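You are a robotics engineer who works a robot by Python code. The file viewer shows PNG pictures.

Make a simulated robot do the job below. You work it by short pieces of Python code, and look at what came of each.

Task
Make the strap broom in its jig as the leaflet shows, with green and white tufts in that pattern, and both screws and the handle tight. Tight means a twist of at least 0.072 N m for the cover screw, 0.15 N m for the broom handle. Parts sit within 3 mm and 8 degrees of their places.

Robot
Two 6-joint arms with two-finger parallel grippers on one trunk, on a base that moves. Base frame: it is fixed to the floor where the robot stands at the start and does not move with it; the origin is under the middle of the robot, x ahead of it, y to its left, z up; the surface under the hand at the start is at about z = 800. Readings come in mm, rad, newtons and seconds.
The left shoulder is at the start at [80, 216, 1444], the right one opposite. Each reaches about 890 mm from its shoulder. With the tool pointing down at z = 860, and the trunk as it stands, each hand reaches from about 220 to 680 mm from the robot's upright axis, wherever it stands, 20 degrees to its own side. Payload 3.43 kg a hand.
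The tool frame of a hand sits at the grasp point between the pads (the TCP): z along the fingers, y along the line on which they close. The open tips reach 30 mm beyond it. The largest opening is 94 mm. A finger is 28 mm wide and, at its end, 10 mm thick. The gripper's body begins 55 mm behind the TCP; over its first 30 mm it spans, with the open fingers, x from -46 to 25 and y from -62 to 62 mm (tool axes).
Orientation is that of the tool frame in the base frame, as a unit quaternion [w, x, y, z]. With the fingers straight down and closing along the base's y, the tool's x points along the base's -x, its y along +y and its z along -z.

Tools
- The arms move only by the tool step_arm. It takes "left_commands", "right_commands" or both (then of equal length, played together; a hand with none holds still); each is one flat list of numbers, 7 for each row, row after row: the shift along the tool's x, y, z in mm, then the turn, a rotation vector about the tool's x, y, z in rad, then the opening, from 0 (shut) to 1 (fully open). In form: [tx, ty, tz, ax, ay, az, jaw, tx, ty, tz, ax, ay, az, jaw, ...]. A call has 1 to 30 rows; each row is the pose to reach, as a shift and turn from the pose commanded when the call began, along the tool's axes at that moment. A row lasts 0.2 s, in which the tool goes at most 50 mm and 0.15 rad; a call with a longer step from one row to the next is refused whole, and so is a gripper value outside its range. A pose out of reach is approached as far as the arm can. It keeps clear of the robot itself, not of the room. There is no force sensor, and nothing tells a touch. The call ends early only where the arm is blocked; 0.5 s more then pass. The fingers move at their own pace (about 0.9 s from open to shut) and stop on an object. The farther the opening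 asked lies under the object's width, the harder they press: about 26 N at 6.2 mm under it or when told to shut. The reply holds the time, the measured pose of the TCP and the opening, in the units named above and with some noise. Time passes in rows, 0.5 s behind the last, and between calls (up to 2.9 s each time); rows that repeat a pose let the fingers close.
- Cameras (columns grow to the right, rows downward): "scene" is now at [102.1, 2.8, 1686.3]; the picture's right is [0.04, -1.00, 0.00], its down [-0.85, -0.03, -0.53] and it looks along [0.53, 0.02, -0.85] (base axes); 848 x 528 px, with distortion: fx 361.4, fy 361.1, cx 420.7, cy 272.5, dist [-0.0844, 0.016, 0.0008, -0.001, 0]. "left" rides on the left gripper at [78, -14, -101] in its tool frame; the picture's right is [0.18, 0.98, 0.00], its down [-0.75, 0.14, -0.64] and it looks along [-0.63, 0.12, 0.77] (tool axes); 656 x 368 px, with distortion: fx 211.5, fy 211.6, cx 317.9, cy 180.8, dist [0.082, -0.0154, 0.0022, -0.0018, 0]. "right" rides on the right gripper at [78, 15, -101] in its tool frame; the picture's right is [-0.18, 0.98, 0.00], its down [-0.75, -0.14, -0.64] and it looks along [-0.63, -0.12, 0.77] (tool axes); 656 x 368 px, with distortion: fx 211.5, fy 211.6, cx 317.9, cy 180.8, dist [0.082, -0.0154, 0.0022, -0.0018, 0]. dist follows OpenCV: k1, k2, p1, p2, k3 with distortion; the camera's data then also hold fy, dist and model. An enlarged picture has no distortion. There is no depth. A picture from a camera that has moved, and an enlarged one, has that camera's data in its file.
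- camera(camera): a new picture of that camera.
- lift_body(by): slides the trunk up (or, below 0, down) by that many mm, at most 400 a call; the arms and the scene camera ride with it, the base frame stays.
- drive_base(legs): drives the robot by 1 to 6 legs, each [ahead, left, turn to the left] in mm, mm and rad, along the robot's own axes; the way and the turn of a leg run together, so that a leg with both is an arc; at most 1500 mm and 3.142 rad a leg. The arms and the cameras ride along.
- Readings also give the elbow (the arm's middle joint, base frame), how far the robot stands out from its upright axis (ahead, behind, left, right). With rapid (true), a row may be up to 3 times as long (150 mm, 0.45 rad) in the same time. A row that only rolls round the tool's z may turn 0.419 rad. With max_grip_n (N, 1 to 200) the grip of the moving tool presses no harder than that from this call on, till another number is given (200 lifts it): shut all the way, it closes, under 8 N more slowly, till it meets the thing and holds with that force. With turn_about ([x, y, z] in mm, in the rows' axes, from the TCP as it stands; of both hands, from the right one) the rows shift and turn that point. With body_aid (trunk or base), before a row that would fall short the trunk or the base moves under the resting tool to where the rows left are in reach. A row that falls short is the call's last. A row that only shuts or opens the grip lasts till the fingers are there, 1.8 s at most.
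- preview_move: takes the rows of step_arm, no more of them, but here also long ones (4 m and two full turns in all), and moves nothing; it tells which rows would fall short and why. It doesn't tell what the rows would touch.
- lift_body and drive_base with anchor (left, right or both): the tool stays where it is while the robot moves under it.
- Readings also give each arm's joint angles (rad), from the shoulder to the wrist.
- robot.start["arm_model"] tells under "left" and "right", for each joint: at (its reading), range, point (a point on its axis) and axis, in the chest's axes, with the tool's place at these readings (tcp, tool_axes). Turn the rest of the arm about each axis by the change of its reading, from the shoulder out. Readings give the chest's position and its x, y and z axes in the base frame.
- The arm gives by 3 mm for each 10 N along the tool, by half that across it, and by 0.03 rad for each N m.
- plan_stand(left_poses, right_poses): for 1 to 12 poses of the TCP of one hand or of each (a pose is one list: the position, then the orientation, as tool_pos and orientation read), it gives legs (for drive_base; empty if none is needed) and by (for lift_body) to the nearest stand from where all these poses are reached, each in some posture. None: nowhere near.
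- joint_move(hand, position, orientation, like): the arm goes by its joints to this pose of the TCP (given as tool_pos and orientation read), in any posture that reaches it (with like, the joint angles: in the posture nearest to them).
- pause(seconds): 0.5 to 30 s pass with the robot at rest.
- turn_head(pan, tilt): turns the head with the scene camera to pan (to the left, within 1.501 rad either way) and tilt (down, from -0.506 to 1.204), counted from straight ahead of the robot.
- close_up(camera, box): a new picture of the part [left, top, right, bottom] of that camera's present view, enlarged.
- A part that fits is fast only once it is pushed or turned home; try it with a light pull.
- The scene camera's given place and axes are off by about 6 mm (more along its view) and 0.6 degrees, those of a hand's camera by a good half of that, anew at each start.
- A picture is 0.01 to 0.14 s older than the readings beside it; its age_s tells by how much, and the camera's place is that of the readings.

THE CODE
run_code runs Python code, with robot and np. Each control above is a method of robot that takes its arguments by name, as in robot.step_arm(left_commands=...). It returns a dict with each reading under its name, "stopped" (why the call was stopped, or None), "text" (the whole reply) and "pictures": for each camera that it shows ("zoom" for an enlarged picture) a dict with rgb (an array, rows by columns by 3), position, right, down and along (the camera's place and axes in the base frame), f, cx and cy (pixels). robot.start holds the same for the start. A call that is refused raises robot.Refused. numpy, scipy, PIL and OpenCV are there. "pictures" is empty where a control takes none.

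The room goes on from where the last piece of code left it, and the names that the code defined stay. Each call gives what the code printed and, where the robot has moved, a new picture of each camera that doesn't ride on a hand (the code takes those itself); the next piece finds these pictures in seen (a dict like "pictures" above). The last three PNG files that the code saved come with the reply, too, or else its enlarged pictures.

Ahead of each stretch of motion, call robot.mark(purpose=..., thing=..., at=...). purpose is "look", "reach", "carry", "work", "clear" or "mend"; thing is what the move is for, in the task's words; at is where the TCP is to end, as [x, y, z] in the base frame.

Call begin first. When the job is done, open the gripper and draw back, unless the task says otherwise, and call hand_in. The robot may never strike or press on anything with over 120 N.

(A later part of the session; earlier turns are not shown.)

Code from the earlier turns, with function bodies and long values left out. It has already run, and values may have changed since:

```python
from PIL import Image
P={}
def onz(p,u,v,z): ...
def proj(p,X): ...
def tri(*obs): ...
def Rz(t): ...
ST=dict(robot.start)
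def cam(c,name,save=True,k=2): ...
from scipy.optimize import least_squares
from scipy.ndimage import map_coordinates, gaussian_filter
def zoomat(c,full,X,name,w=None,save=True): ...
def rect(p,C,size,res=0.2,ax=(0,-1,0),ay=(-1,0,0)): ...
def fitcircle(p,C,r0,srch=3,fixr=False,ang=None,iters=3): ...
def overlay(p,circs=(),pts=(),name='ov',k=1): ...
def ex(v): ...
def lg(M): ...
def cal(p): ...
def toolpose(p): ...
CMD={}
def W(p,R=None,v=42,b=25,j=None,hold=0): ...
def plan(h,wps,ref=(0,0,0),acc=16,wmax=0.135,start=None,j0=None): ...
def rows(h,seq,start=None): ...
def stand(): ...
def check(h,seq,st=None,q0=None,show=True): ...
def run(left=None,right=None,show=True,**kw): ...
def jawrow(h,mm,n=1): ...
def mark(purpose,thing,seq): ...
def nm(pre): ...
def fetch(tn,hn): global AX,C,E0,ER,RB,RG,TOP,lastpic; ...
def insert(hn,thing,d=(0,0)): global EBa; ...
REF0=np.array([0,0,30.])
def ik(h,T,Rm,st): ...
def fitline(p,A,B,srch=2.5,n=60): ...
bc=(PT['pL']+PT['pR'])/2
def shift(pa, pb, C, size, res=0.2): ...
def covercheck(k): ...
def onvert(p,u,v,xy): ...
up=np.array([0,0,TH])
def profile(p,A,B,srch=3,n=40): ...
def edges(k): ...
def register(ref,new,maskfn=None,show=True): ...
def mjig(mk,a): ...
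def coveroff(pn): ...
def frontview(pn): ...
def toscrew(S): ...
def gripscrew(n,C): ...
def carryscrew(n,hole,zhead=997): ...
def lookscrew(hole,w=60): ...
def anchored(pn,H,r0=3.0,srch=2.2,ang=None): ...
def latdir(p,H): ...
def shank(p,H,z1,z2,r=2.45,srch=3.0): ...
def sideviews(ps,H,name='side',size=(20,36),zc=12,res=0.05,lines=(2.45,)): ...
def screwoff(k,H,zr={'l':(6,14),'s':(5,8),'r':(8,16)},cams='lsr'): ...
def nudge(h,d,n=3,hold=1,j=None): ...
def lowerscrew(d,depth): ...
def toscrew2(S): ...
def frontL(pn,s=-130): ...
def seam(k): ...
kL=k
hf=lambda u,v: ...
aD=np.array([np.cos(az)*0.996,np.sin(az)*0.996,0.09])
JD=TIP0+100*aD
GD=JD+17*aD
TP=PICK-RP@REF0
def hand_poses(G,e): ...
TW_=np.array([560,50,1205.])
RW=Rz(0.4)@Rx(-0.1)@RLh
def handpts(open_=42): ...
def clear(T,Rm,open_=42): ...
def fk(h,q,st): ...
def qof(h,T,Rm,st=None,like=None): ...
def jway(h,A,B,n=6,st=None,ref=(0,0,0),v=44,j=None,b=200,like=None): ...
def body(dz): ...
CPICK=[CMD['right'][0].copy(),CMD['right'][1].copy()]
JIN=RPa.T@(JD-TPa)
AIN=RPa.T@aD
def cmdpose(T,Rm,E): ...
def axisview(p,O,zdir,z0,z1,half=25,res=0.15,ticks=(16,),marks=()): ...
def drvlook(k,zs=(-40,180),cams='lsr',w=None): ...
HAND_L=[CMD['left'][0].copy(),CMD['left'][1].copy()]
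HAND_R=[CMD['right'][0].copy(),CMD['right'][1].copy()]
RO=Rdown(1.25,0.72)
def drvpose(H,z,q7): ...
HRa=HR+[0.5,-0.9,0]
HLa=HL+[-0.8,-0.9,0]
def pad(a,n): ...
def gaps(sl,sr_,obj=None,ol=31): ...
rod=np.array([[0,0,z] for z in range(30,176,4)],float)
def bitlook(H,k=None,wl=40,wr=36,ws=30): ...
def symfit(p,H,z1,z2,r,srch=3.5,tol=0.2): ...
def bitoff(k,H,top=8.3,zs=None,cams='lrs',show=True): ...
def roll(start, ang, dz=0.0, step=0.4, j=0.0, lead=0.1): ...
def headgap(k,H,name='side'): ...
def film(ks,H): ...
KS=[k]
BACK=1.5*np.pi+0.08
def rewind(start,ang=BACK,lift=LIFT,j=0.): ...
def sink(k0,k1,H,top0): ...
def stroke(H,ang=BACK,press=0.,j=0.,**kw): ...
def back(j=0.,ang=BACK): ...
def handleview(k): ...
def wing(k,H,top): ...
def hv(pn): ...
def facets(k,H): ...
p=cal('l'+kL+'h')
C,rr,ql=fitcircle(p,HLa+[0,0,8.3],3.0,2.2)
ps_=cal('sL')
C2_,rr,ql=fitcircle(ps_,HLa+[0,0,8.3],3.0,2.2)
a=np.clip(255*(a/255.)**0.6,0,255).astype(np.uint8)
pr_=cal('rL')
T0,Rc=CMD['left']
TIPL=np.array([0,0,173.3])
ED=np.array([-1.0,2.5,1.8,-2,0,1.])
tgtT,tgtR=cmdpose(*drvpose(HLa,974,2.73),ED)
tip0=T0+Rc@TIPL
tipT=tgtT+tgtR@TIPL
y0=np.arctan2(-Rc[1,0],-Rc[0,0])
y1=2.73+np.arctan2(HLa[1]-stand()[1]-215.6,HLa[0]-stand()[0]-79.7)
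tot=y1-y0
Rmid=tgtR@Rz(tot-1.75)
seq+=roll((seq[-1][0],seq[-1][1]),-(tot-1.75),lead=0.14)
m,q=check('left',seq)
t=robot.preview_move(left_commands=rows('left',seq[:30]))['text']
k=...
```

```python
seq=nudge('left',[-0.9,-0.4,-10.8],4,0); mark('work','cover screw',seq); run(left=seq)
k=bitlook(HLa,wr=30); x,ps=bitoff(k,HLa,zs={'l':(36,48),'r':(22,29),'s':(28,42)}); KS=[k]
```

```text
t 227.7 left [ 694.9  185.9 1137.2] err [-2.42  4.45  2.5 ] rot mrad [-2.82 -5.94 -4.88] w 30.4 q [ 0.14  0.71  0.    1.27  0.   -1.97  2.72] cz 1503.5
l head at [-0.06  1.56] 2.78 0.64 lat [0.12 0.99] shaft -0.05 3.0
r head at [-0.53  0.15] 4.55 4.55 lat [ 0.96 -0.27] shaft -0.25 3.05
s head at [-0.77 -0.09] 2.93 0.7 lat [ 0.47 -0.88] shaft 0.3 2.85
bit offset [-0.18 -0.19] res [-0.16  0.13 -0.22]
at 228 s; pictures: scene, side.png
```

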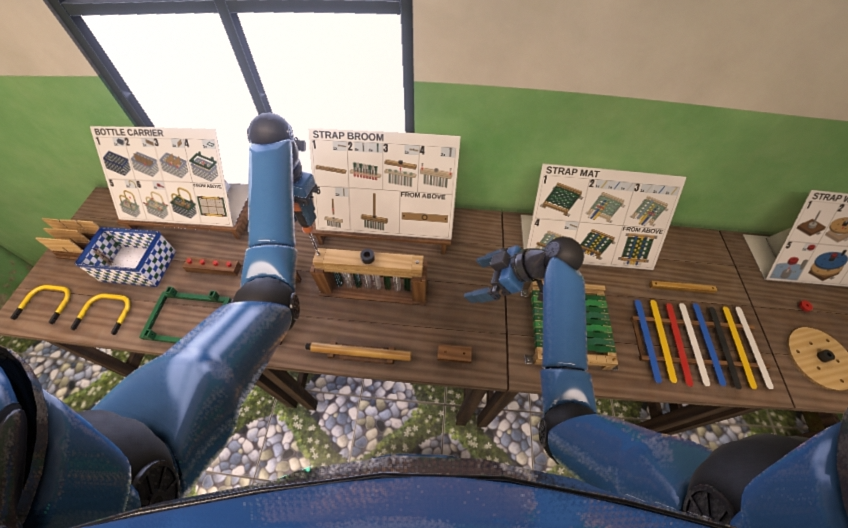

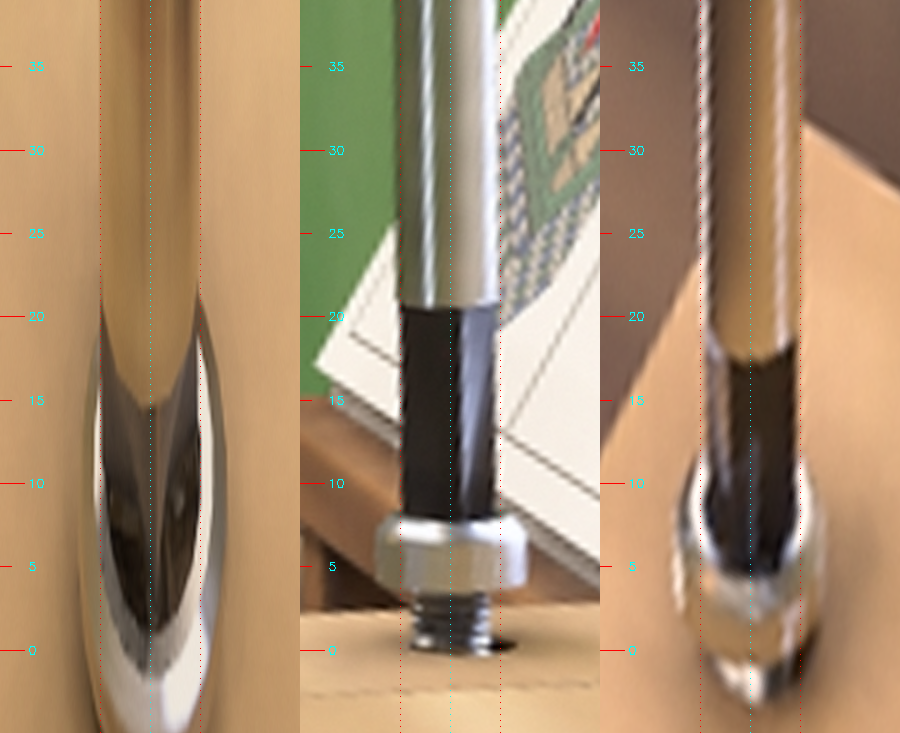

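```python
T0,Rc=CMD['left']; seq=roll((T0+[0.5,0,0],Rc),5.68,dz=0.8); m,q=check('left',seq); assert m>1
mark('work','cover screw',seq); run(left=seq)
k=bitlook(HLa,wr=30); KS.append(k); print('sank',sink(KS[-2],KS[-1],HLa,8.3)); film(KS,HLa)
back(); k=bitlook(HLa,wr=30); x,ps=bitoff(k,HLa,top=7.6,zs={'l':(40,52),'r':(26,34),'s':(32,46)})
```

```text
left 16 rows; reach margin 87.9 joint margins [1.74 1.45 9.   1.21 2.86 0.05 0.06] max jump 0.39 end q [ 0.13  0.71  0.    1.25 -0.   -1.96 -2.95]
t 231.4 left [ 695.7  185.1 1137.6] err [-2.12  3.64  3.7 ] rot mrad [-0.69 -7.89 -1.74] w 30.3 q [ 0.14  0.7   0.    1.27  0.   -1.97 -2.96] cz 1503.4
sank (np.float64(0.68), (np.float64(0.6), 0.93), (np.float64(-0.08), 0.96))
l head at [0.03 0.63] 2.61 0.68 lat [0.85 0.52] shaft -0.95 3.05
r head at [-0.29  0.08] 4.5 4.5 lat [ 0.96 -0.27] shaft 1.45 2.8
s head at [0.05 0.22] 2.85 0.76 lat [ 0.47 -0.88] shaft 0.2 2.8
bit offset [ 0.25 -0.9 ] res [ 0.69 -0.96  0.71]
at 235 s; pictures: scene, film.png, side.png
```

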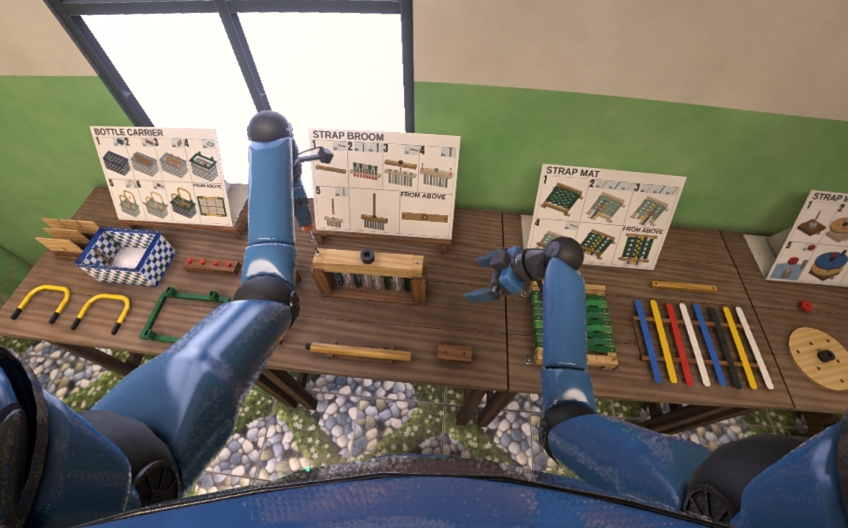

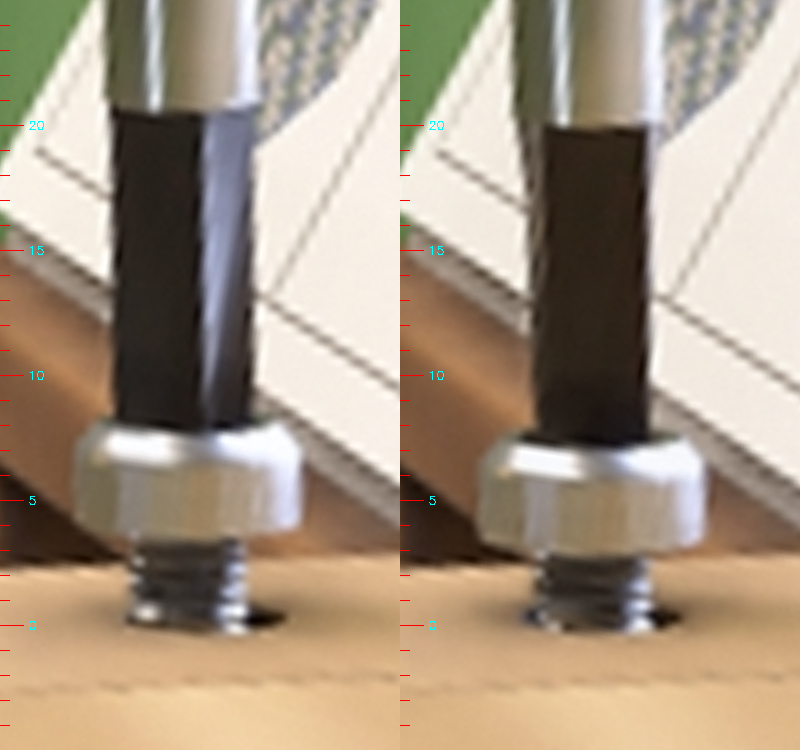

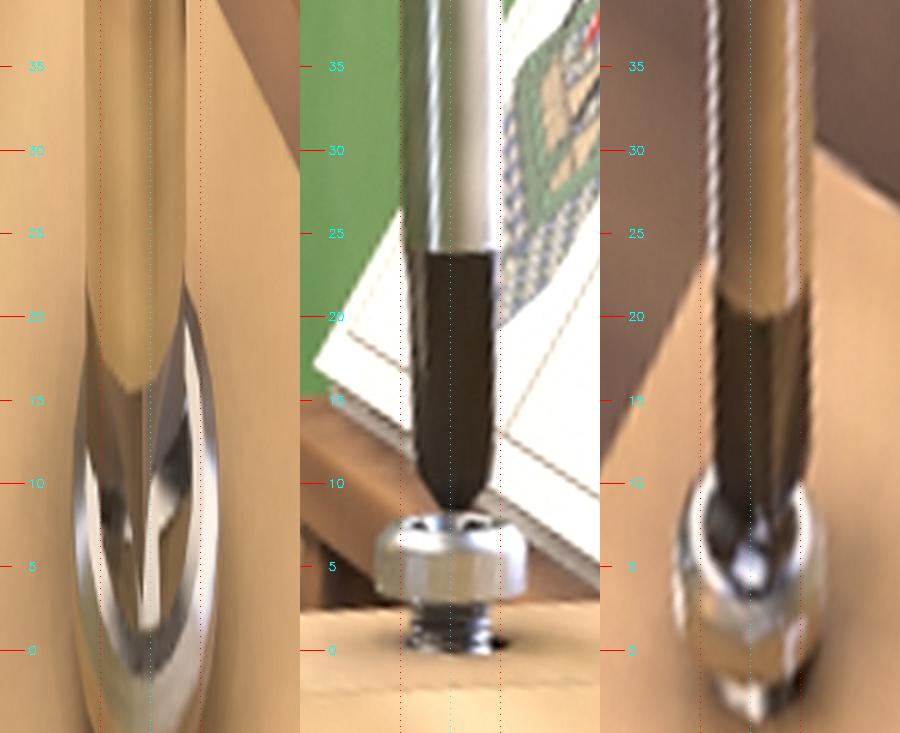

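```python
def stroke(H,ang=BACK,press=0.,j=0.,dxy=(0,0),**kw):
    T0,Rc=CMD['left']; z=Rc[:,2]; d=np.r_[dxy,0]
    seq=[(T0+d+z*3.0,Rc,j),(T0+d+z*(6.0+press),Rc,j)]; seq+=roll((seq[-1][0],Rc),ang,dz=0.6,j=j,lead=0.06)
    m,_=check('left',seq,show=False); assert m>1,m
    mark('work','cover screw',seq); run(left=seq,**kw)
    k=bitlook(H,wr=30); KS.append(k); return k
top=7.62
for i in range(5):
    if i: back()
    k=stroke(HLa,dxy=(0.1,0.6) if i==0 else (0,0)); s=sink(KS[-2],KS[-1],HLa,top); print('sank',s); top-=s[1][0]
    if not 0.4<s[1][0]<0.85: break
film(KS,HLa); print(top)
```

```text
t 238.9 left [ 695.4  186.3 1137.5] err [-2.52  4.24  4.2 ] rot mrad [-2.99 -6.24 -3.72] w 30.4 q [ 0.14  0.7   0.    1.26  0.   -1.97 -2.96] cz 1502.7
sank (np.float64(0.6), (np.float64(0.52), 0.96), (np.float64(-0.08), 0.97))
t 246.0 left [ 695.2  185.2 1135.5] err [-2.72  3.14  2.8 ] rot mrad [-2.66 -8.22  2.53] w 30.4 q [ 0.14  0.7   0.    1.26  0.   -1.96 -2.95] cz 1501.5
sank (np.float64(0.6), (np.float64(0.6), 0.96), (np.float64(0.0), 0.98))
t 253.2 left [ 697.   185.6 1134.3] err [-0.92  3.54  2.2 ] rot mrad [-2.99 -6.24 -3.72] w 30.4 q [ 0.14  0.71  0.    1.26  0.   -1.96 -2.96] cz 1503.1
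sank (np.float64(0.56), (np.float64(0.6), 0.97), (np.float64(0.04), 0.98))
t 260.4 left [ 695.8  185.7 1134.8] err [-2.12  3.64  3.3 ] rot mrad [-5.62 -2.62 -3.71] w 30.4 q [ 0.14  0.71  0.    1.25  0.   -1.96 -2.96] cz 1503.2
sank (np.float64(0.56), (np.float64(0.6), 0.97), (np.float64(0.04), 0.97))
t 267.3 left [ 696.8  184.9 1133.4] err [-1.12  2.84  2.5 ] rot mrad [-1.02 -5.91 -3.72] w 30.4 q [ 0.14  0.71  0.    1.26  0.   -1.96 -2.96] cz 1503.3
sank (np.float64(0.64), (np.float64(0.56), 0.95), (np.float64(-0.08), 0.98))
4.74
at 267 s; pictures: scene, film.png
```

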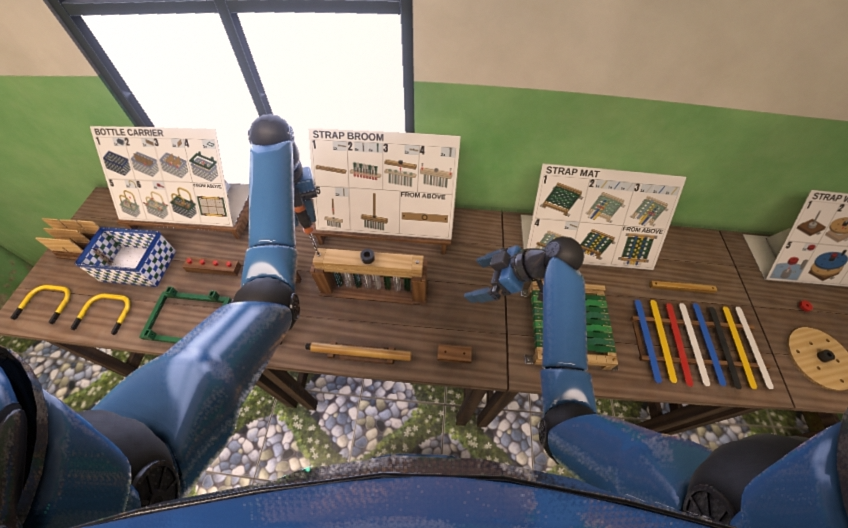

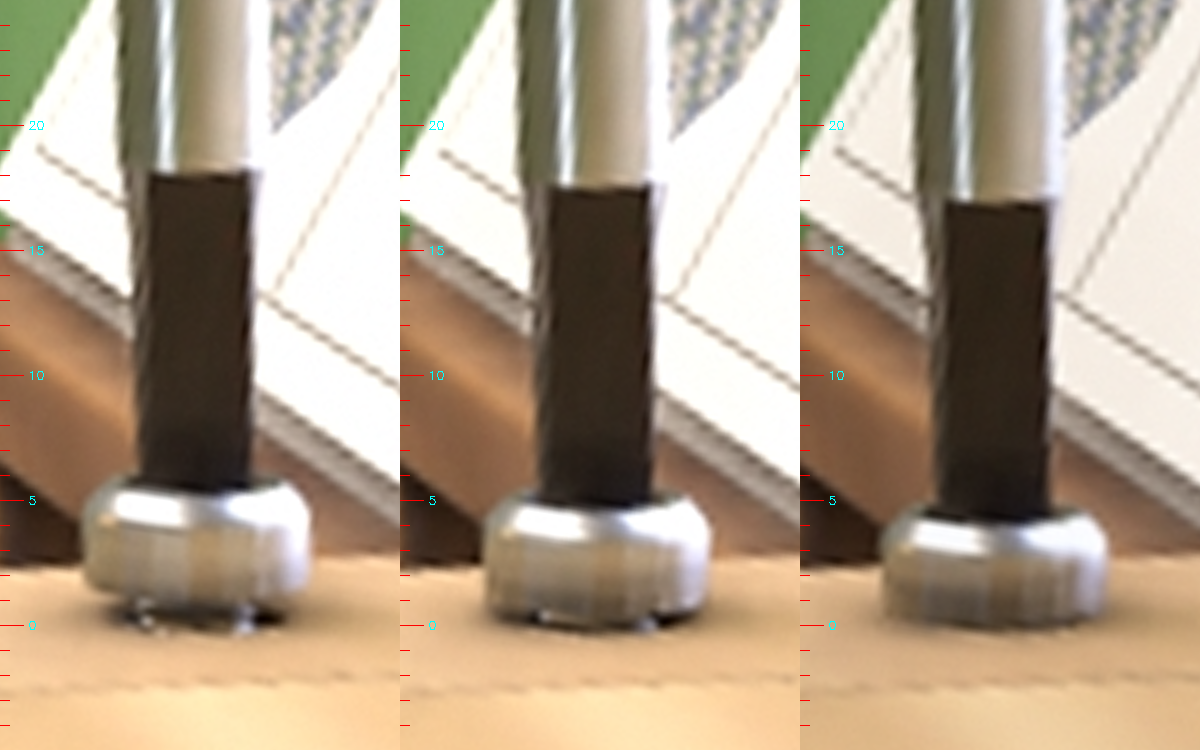

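```python
back(); cam('left','l200',False); a=handleview('200')
k=stroke(HLa,press=0.6,max_grip_n=9); s=sink(KS[-2],KS[-1],HLa,top); print('sank',s); handleview(k)
Image.fromarray(np.vstack([hv('l200d'),hv('l'+k+'d')])).save('hv.png'); film(KS,HLa)
Image.fromarray(np.hstack([wing(KS[-2],HLa,4.6),wing(k,HLa,4.3)])).save('tops.png')
print(ST['left_joint angles'],qof('left',*CMD['left'])[6])
```

```text
t 274.8 left [ 697.1  185.  1133.3] err [-0.82  2.94  3.6 ] rot mrad [-3.32 -4.28 10.42] w 30.7 q [ 0.14  0.71  0.    1.26  0.   -1.96 -2.94] cz 1502.3
sank (np.float64(0.2), (np.float64(0.28), 0.99), (np.float64(0.08), 0.99))
[0.143, 0.707, 0.0, 1.257, 0.002, -1.958, -2.944] -2.948871044939353
at 275 s; pictures: scene, hv.png, film.png, tops.png
```

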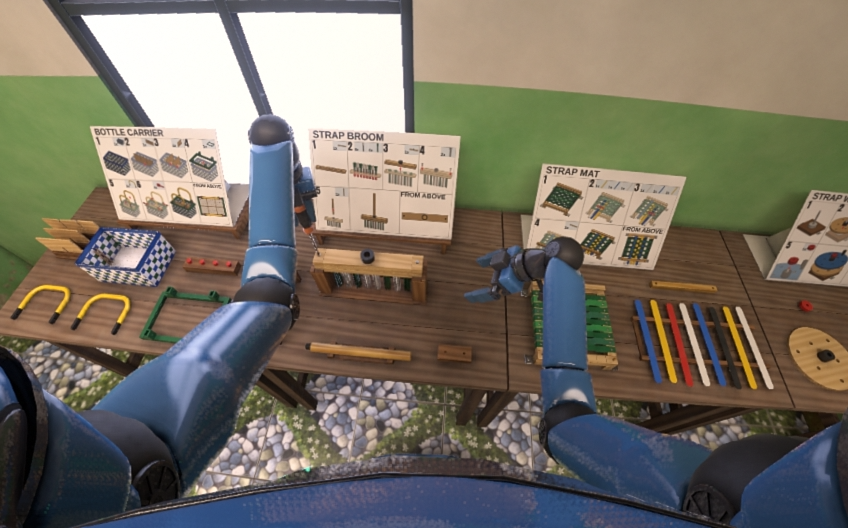

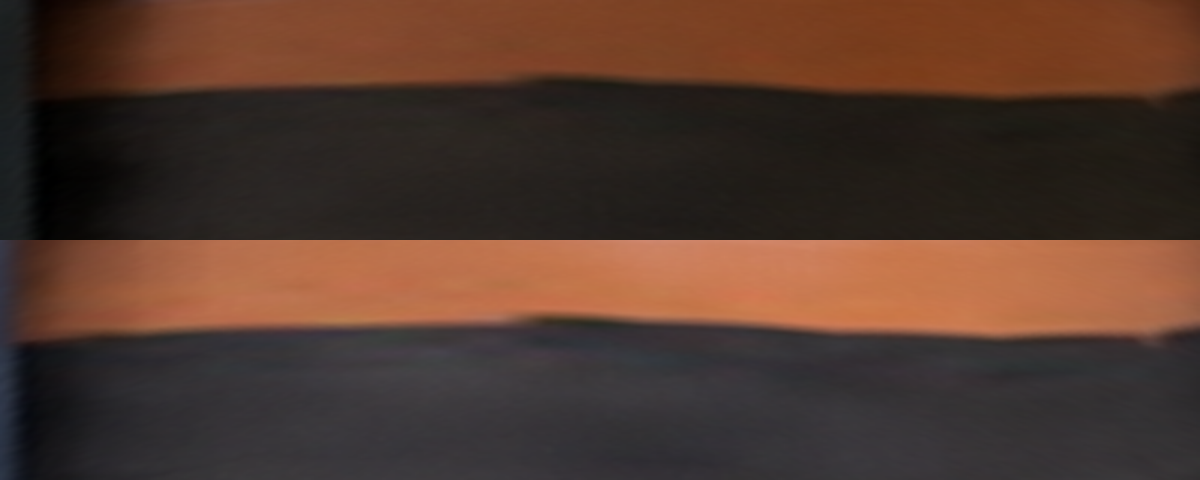

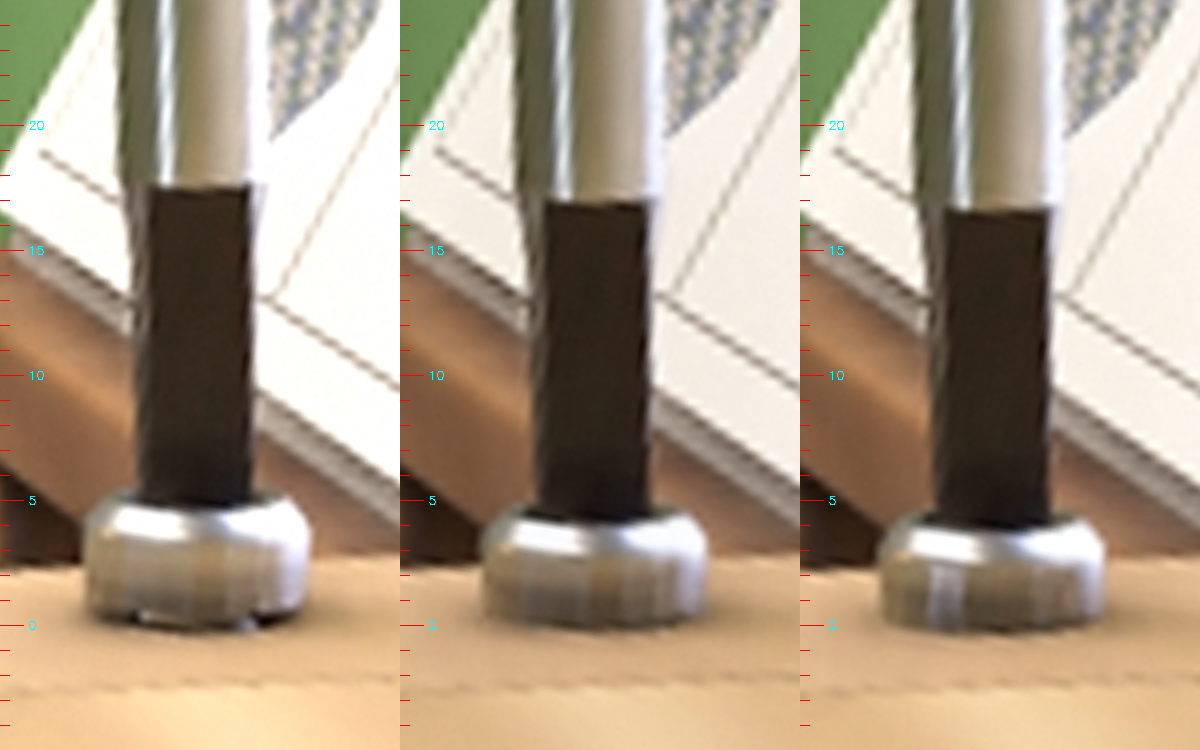

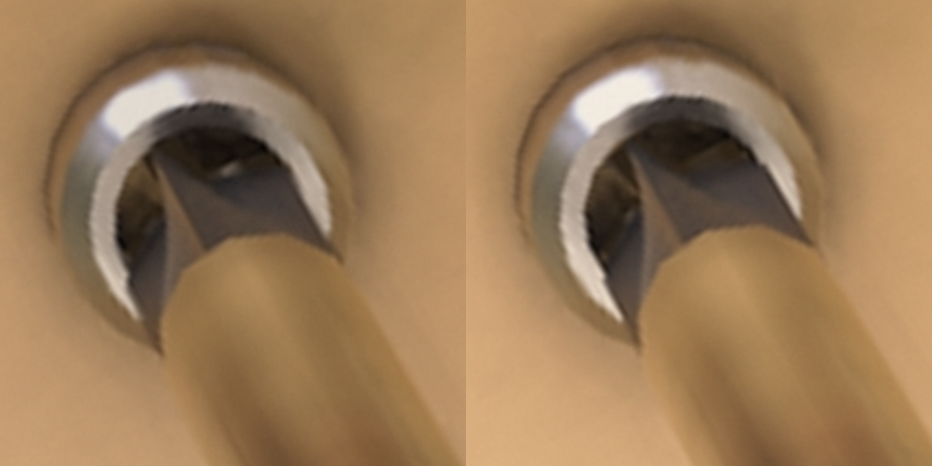

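```python
T0,Rc=CMD['left']; z=Rc[:,2]
s1=[(T0-z*4,Rc@Rz(-0.04),0.),(T0-z*11,Rc@Rz(-0.12),0.)]
s1+=roll((s1[-1][0],s1[-1][1]),-2.3,dz=-3,lead=0.12)[:-1]
A=(s1[-1][0],s1[-1][1]); qa=qof('left',*A); print(qa)
ws=jway('left',A,HAND_L,8,ref=TIPL,like=qa); print([w['p'].round() for w in ws])
for i,w in enumerate(ws[:-1]): w['p'][2]=max(w['p'][2],(990,1000,1003,1005,1010,1010,1010)[i])
sl=s1+plan('left',ws,TIPL,start=A,wmax=0.145)
check('left',sl); print([ (s[0]+s[1]@TIPL).round() for s in sl[8::2]])
Tm=HAND_R[0]+[-5,-122,-16]; Rm_=HAND_R[1]@ex(0.4*lg(HAND_R[1].T@RO))
sr2=plan('right',[W(Tm+[0,-25,5],Rm_,v=16,b=30,j=50),W(HAND_R[0]+[0,-62,18],HAND_R[1],v=22,b=20,j=46),W(HAND_R[0],HAND_R[1],v=20)])
for lead in (len(sl)-len(sr2)+3,len(sl)-len(sr2)+5):
    sr_=[(CMD['right'][0],CMD['right'][1],1.)]*lead+sr2; n_=max(len(sl),len(sr_)); print(n_,gaps(pad(sl,n_),pad(sr_,n_),rod))
check('right',sr_)
```

```text
[ 0.14  0.72  0.    1.26 -0.   -1.98 -0.72]
[array([701., 123., 958.]), array([698.,  63., 953.]), array([691.,   4., 955.]), array([679., -53., 964.]), array([ 662., -106.,  981.]), array([ 641., -155., 1004.]), array([ 617., -198., 1034.]), array([ 590., -234., 1069.])]
left 23 rows; reach margin 87.6 joint margins [ 1.73  1.44  9.    0.97  1.74 -0.03  0.09] max jump 0.35 end q [-0.    0.32  0.    1.59  1.12 -1.72  0.31]
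[array([698., 182., 970.]), array([699., 155., 979.]), array([699.,  80., 997.]), array([ 689.,   -2., 1003.]), array([ 669.,  -82., 1008.]), array([ 638., -159., 1014.]), array([ 603., -216., 1051.]), array([ 590., -234., 1069.])]
26 [383, 385, 387, 391, 398, 393, 387, 385, 385, 382, 371, 351, 320, 287, 255, 224, 196, 170, 138, 95, 62, 44, 32, 24, 19, 15]
28 [383, 385, 387, 391, 398, 393, 387, 385, 385, 382, 371, 346, 308, 272, 237, 205, 174, 147, 124, 100, 72, 52, 45, 40, 32, 24, 19, 15]
right 28 rows; reach margin 149.1 joint margins [1.67 1.36 9.   0.83 2.06 0.01 1.7 ] max jump 0.06 end q [-0.11  0.38  0.    1.69  0.75 -1.87 -1.16]
at 275 s; pictures: none, as the robot has not moved
```

```python
ws=jway('left',A,HAND_L,8,ref=TIPL,like=qa)
for w,(xx,zz) in zip(ws,((730,980),(744,986),(740,990),(718,994),(688,1000),(654,1014))): w['p'][0]=xx; w['p'][2]=zz
sl=s1+plan('left',ws,TIPL,start=A,wmax=0.145)
m1,_=check('left',sl); print([ (s[0]+s[1]@TIPL).round() for s in sl[8::2]])
sr_=[(CMD['right'][0],CMD['right'][1],1.)]*(len(sl)-len(sr2)+4)+sr2; n_=len(sr_); sl=pad(sl,n_); g_=gaps(sl,sr_,rod); print(n_,g_)
t=robot.preview_move(left_commands=rows('left',sl[:30]),right_commands=rows('right',sr_[:30]))['text']; print(t)
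if m1>1 and 'every row' in t and n_<=30:
    mark('carry','screwdriver',sl); run(left=sl,right=sr_,max_grip_n=200)
    cam('right','r210',False);cam('left','l210',False); T,Rm=toolpose('r210')
    zoomat('right',P['r210'],T+Rm@(JIN+10*AIN),'r210d',w=260,save=False)
    overlay(cal('r210d'),[],[T+Rm@(JIN+s*AIN+[0,t,0]) for s,t in ((-40,0),(0,0),(10,13),(10,-13),(60,16),(60,-16))],name='r210d',k=2)
    TL_,RL_=toolpose('l210'); print(Rm.T@(TL_+RL_@[0,0,73]-T),JIN)
```

```text
left 23 rows; reach margin 72.1 joint margins [1.73 1.37 9.   0.97 1.74 0.02 0.09] max jump 0.35 end q [-0.    0.32  0.    1.59  1.12 -1.72  0.31]
[array([698., 182., 970.]), array([713., 155., 975.]), array([740.,  79., 984.]), array([735.,  -7., 991.]), array([699., -86., 998.]), array([ 652., -157., 1016.]), array([ 605., -214., 1050.]), array([ 590., -234., 1069.])]
27 [383, 385, 387, 391, 398, 393, 387, 385, 385, 383, 375, 356, 322, 289, 255, 222, 192, 165, 138, 106, 69, 49, 40, 32, 24, 19, 15]
every row is in reach
t 280.6 left [ 588.7  -76.7 1149.8] err [-1.54  3.46  1.38] rot mrad [ 0.92 -2.71  2.04] w 30.5 q [ 0.    0.31  0.    1.61  1.12 -1.73  0.31] cz 1502.3
t 280.6 right [ 589.5 -139.2 1142. ] err [-1.5   3.79  0.06] rot mrad [ 1.73 -0.5  -4.33] w 45.9 q [-0.12  0.37  0.    1.7   0.75 -1.87 -1.15] cz 1502.3
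[18.88  0.59 17.66] [17.92  0.   17.96]
at 281 s; pictures: scene, r210d.png
```

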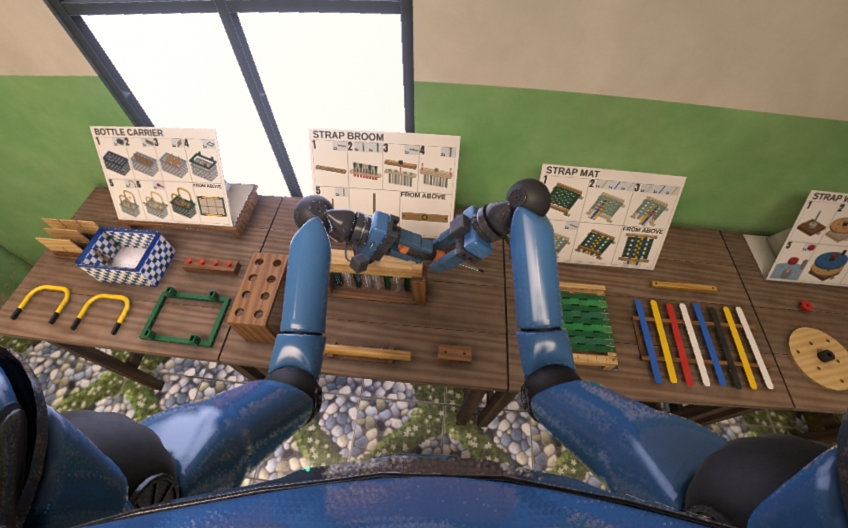

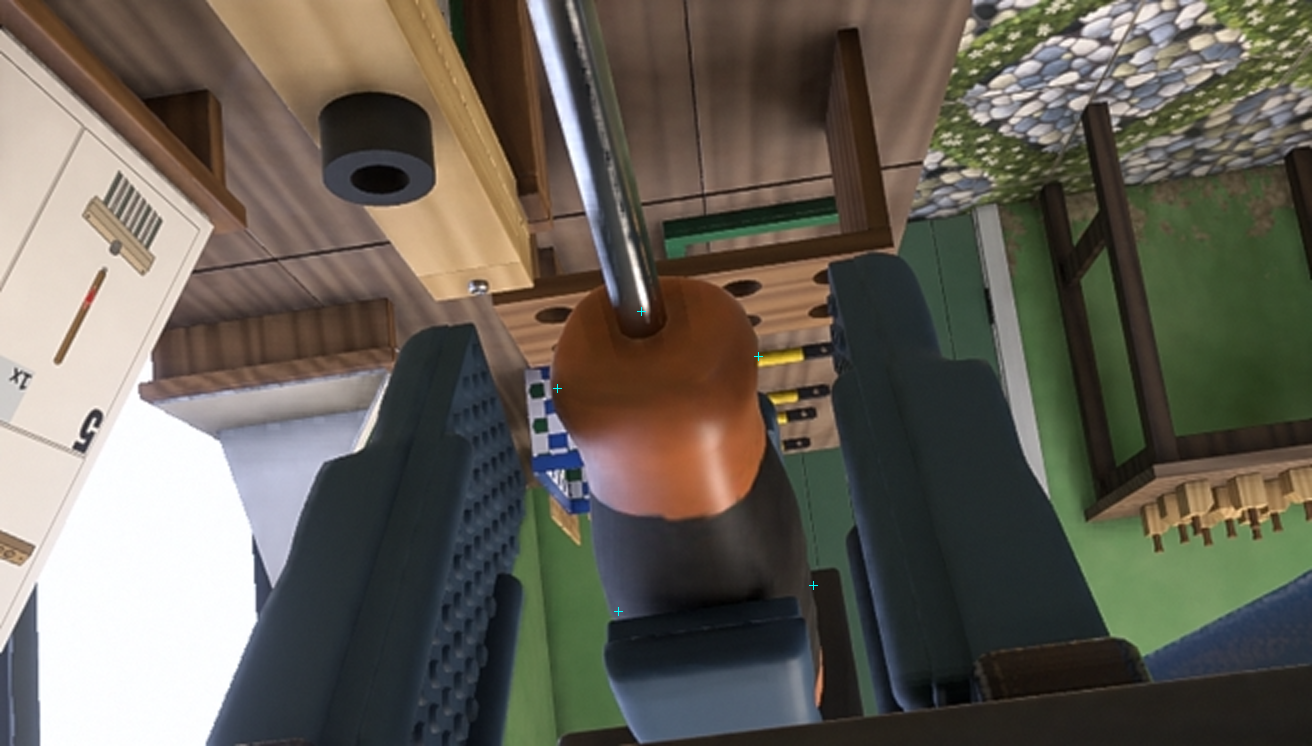

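```python
seq=jawrow('right',0); mark('reach','screwdriver',seq); run(right=seq); assert 25<ST['right_width']<29
seq=jawrow('left',48); mark('clear','screwdriver',seq); run(left=seq)
T0,Rc=CMD['left']
sl=plan('left',[W(T0-92*Rc[:,2],v=26,b=12),W(TW_,RW,v=26)])
iend=next(i for i,s in enumerate(sl) if (T0-s[0])@Rc[:,2]>75)
up_=(CPICK[0]+[0,0,273+9],CPICK[1])
sr_=[(CMD['right'][0],CMD['right'][1],0.)]*iend+plan('right',jway('right',CMD['right'],up_))
m1,_=check('left',sl);m2,_=check('right',sr_); sl=pad(sl,len(sr_))
print([round(float(np.linalg.norm((r_[0]+r_[1]@(JIN+100*AIN))-(l_[0]+l_[1]@REF0)))) for r_,l_ in zip(sr_,sl)])
assert min(m1,m2)>2
mark('carry','screwdriver',sr_); run(left=sl,right=sr_)
cam('right','r211',False); T,Rm=toolpose('r211')
zoomat('right',P['r211'],T+Rm@(JIN+10*AIN),'r211d',w=260,save=False)
overlay(cal('r211d'),[],[T+Rm@(JIN+s*AIN+[0,t,0]) for s,t in ((-40,0),(0,0),(10,13),(10,-13),(60,16),(60,-16))],name='r211d',k=2)
cam('scene','s211',False); zoomat('scene',P['s211'],bc+up,'s211b'); print(T-TP,clear(T-[0,0,273],Rm,30))
```

```text
t 281.5 right [ 589.3 -139.6 1142.4] err [-1.7   3.39  0.46] rot mrad [ 1.73 -0.5  -4.33] w 27.7 q [-0.12  0.37  0.    1.7   0.75 -1.87 -1.15] cz 1502.3
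t 282.3 left [ 589.1  -76.8 1149.5] err [-1.14  3.36  1.08] rot mrad [ 0.92 -3.75  0.33] w 48.5 q [ 0.    0.31  0.    1.61  1.12 -1.73  0.31] cz 1502.3
left 9 rows; reach margin 156.7 joint margins [1.54 1.29 9.   0.58 1.66 0.11 2.46] max jump 0.11 end q [ 0.32  0.14  0.    1.99  1.19 -1.72  0.54]
right 23 rows; reach margin 10.4 joint margins [1.66 1.15 9.   0.53 2.11 0.13 1.84] max jump 0.13 end q [-0.21  1.01  0.    0.57 -0.21 -1.38  0.83]
[52, 33, 10, 15, 40, 72, 110, 147, 177, 203, 229, 255, 280, 304, 326, 348, 368, 386, 403, 418, 431, 441, 445]
t 287.5 left [ 558.3   52.7 1206.8] err [-1.7  2.7  1.8] rot mrad [ 1.93  1.04 -2.05] w 48.5 q [ 0.33  0.14  0.    1.99  1.19 -1.73  0.55] cz 1502.3
t 287.5 right [ 807.7 -226.5 1114.1] err [-2.44  2.53  1.1 ] rot mrad [-7.26 -5.15 -1.38] w 27.7 q [-0.21  0.99  0.    0.61 -0.22 -1.4   0.84] cz 1502.3
[ -0.17  -2.86 280.  ] {'jig': 13.9, 'board': 16.2, 'sheet': 15.0, 'table': 9.7}
at 287 s; pictures: scene, r211d.png, s211b.png
```

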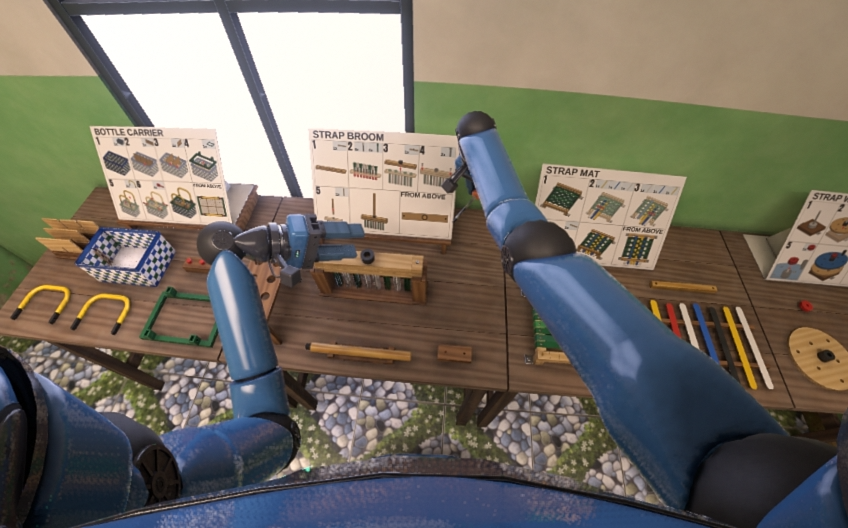

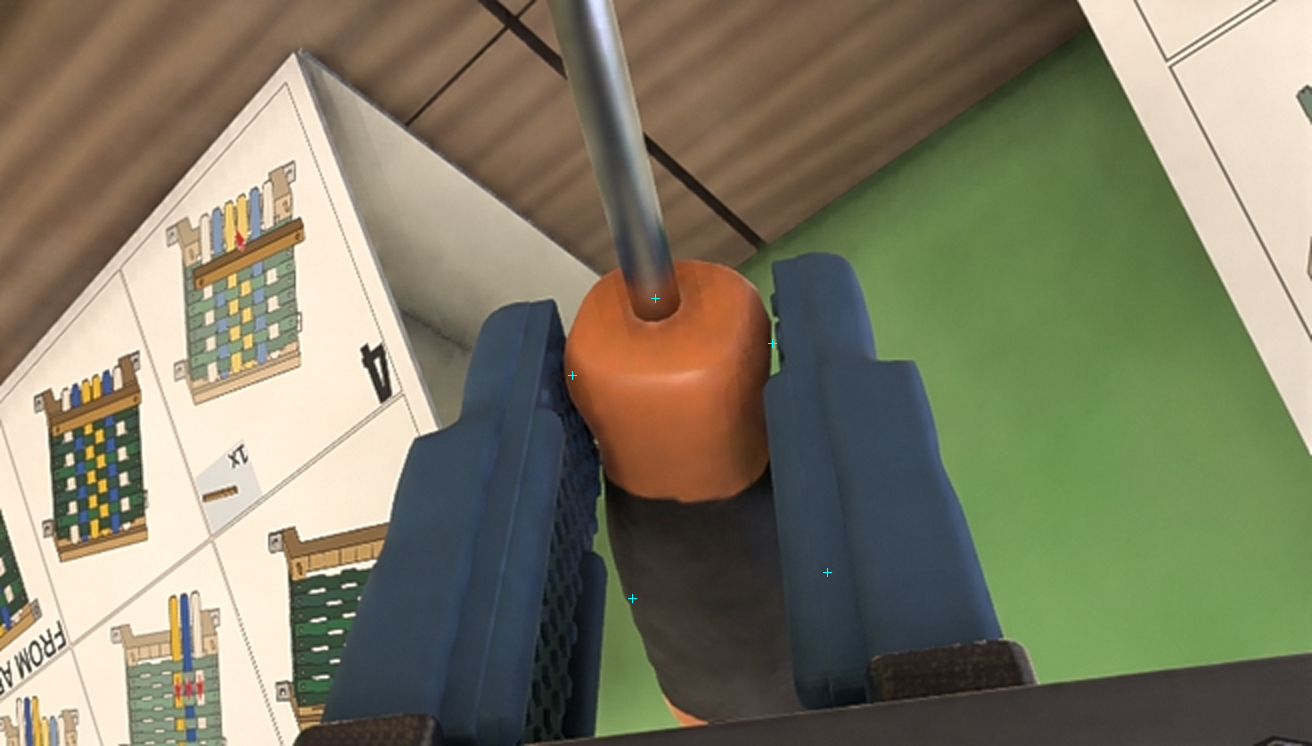

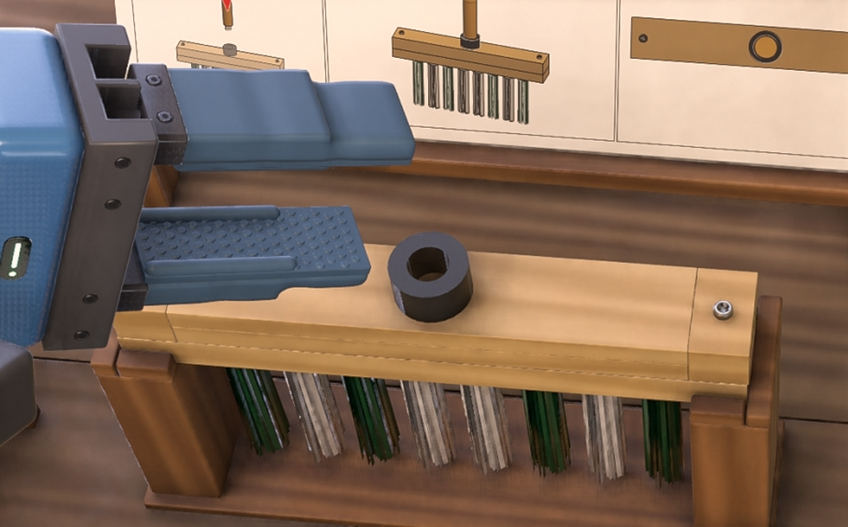

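```python
robot.mark(purpose='carry',thing='screwdriver',at=[float(x) for x in TP]); body(-273)
zt=ST['right_tool_pos'][2]; dz=np.clip(833.0-zt,-11,-6); print(zt,dz)
seq=nudge('right',[0.5,0.5,dz],3,1); run(right=seq)
assert ST['right_tool_pos'][2]<835.5
T0,Rc=CMD['right']; seq=[(T0,Rc,a/94) for a in (24,31,36,42)]; mark('clear','screwdriver',seq); run(right=seq)
cam('right','r212',False); zoomat('right',P['r212'],JD+10*aD,'r212d',w=260,save=False)
overlay(cal('r212d'),[],[JD-50*aD,JD,GD]+[JD+s*aD+t*np.array([0.571,0.816,0]) for s,t in ((10,13),(10,-13),(60,16),(60,-16))],name='r212d',k=2)
cam('scene','s212',False); zoomat('scene',cal('s212'),[484,75,820],'s212h',w=160)
```

```text
None [50.7, -110.8, 1232.6] [('left', array([-2.2 ,  3.2 ,  1.8 ,  1.93,  1.04, -2.05])), ('right', array([-1.74,  3.23,  2.4 , -4.97, -3.49,  1.29]))]
842.4 -9.399999999999977
t 292.2 right [ 807.4 -223.7  834. ] err [-3.24  4.83  3.4 ] rot mrad [-4.5  -3.94 -3.08] w 27.7 q [-0.21  1.01  0.    0.54 -0.22 -1.35  0.85] cz 1233.2
t 293.8 right [ 809.3 -225.4  832.9] err [-1.34  3.13  2.3 ] rot mrad [-2.62 -4.53 -2.8 ] w 41.4 q [-0.21  1.01  0.    0.53 -0.22 -1.35  0.85] cz 1232.6
at 294 s; pictures: scene, r212d.png, s212h.png
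```

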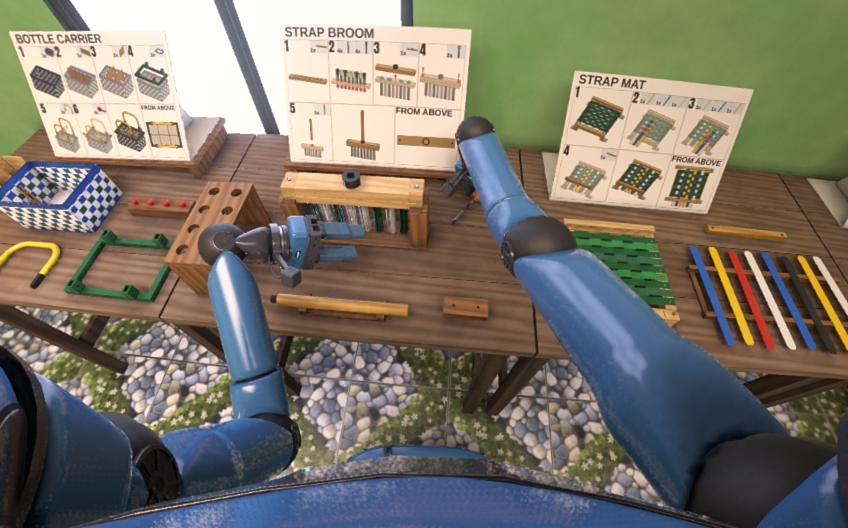

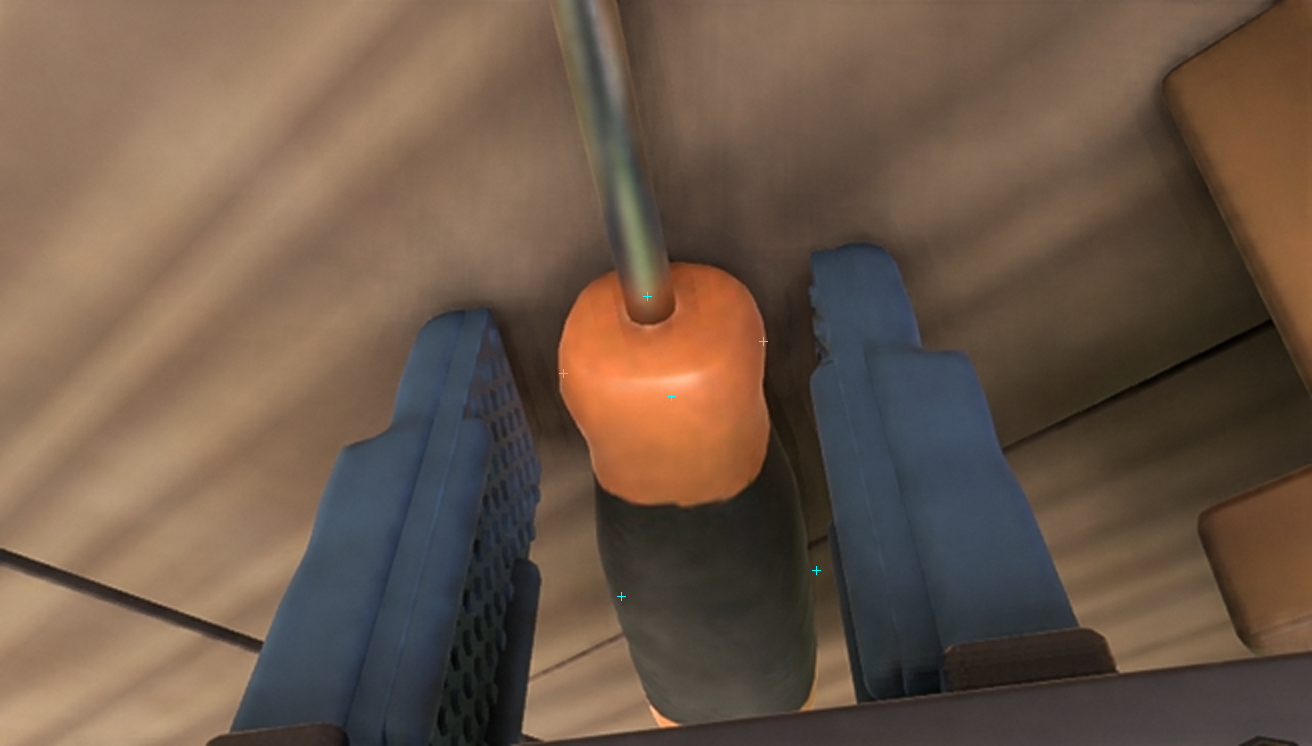

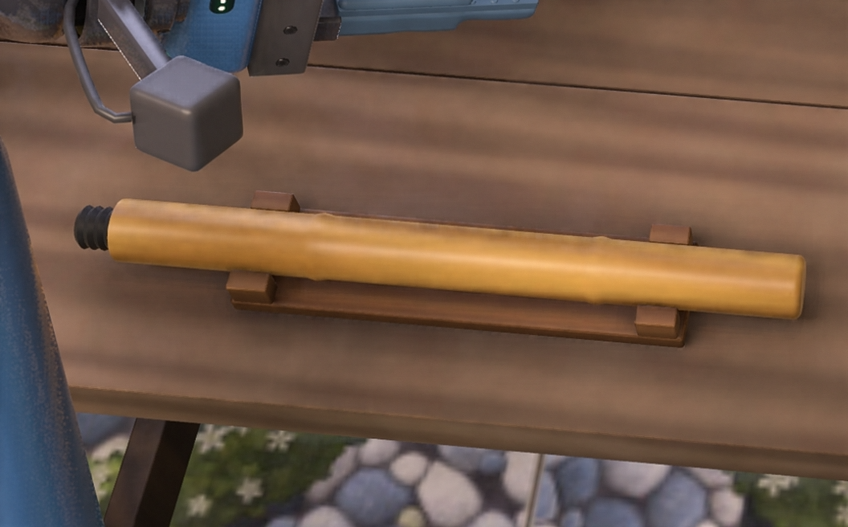

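```python
ph,pH,plh=cal('s212h'),cal('s_handle'),cal('l_handle')
A1_,e=tri((plh,512,235),(cal('l1'),478/2,69/2),(cal('l80'),228/2,40/2)); print('thread end',A1_,e)
def fitaxis(views,A,B,r0,s0,s1):
    A,B=np.array(A,float),np.array(B,float); pts=[]
    for it in range(3):
        pts=[]; d=(B-A)/np.linalg.norm(B-A)
        for p in views:
            img=gaussian_filter(p['rgb'].astype(float),(0.8,0.8,0)); H,Wd=img.shape[:2]
            for s in np.arange(s0,s1,4.):
                X=A+d*s; v=X-p['position']; lat=np.cross(d,v); lat/=np.linalg.norm(lat)
                for sg in (-1,1):
                    t=sg*r0+np.linspace(-1,1,41)*(3 if it==0 else 1.2); Y=X+t[:,None]*lat; uv=proj(p,Y)
                    if uv.min()<3 or uv[:,0].max()>Wd-4 or uv[:,1].max()>H-4: continue
                    vv=np.stack([map_coordinates(img[...,k],[uv[:,1],uv[:,0]],order=1) for k in range(3)],-1); g=np.linalg.norm(np.gradient(vv,axis=0),axis=1); j=g.argmax()
                    if 1<j<39: r_=Y[j]-p['position']; pts.append((p['position'],r_/np.linalg.norm(r_)))
        O=np.array([a for a,b in pts]);D=np.array([b for a,b in pts])
        def f(x):
            a=A+[x[0],0,x[1]];b=B+[x[2],0,x[3]];d=(b-a)/np.linalg.norm(b-a);n=np.cross(D,d);n/=np.linalg.norm(n,axis=1)[:,None]
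            return np.r_[np.abs(((a-O)*n).sum(1))-x[4],(a[2]-b[2])*3]
        o=least_squares(f,[0,0,0,0,r0],loss='cauchy',f_scale=0.3); A=A+[o.x[0],0,o.x[1]];B=B+[o.x[2],0,o.x[3]];r0=o.x[4]
    return A,B,r0,np.mean(np.abs(o.fun)<0.4),len(pts)
a0=onz(ph,110,230,818);b0=onz(ph,803,287,818); print(a0,b0)
HA,HB,HRAD,ql,n_=fitaxis([ph,pH,plh,cal('l1'),cal('l80'),cal('l53'),cal('r85')],a0,b0,13.5,5,265); print(HA,HB,HRAD,ql,n_)
aK=(HB-HA)/np.linalg.norm(HB-HA); ims=[]
for p in (ph,pH): ims.append(axisview(p,HA,aK,-25,290,half=30,res=0.24,ticks=(HRAD,9))[0])
Image.fromarray(np.vstack(ims)).save('ax.png')
im,lat=axisview(plh,HA,aK,-25,60,half=20,res=0.08,ticks=(HRAD,9)); Image.fromarray(im).save('thr.png')
```

```text
thread end [493.09 215.52 817.71] [0.87, 1.08, 1.31]
[493.69 204.76 818.  ] [478.82 -69.96 818.  ]
[493.09 204.76 819.41] [477.36 -69.96 820.46] 12.391472104726747 0.5061295971978984 570
at 294 s; pictures: ax.png, thr.png
```

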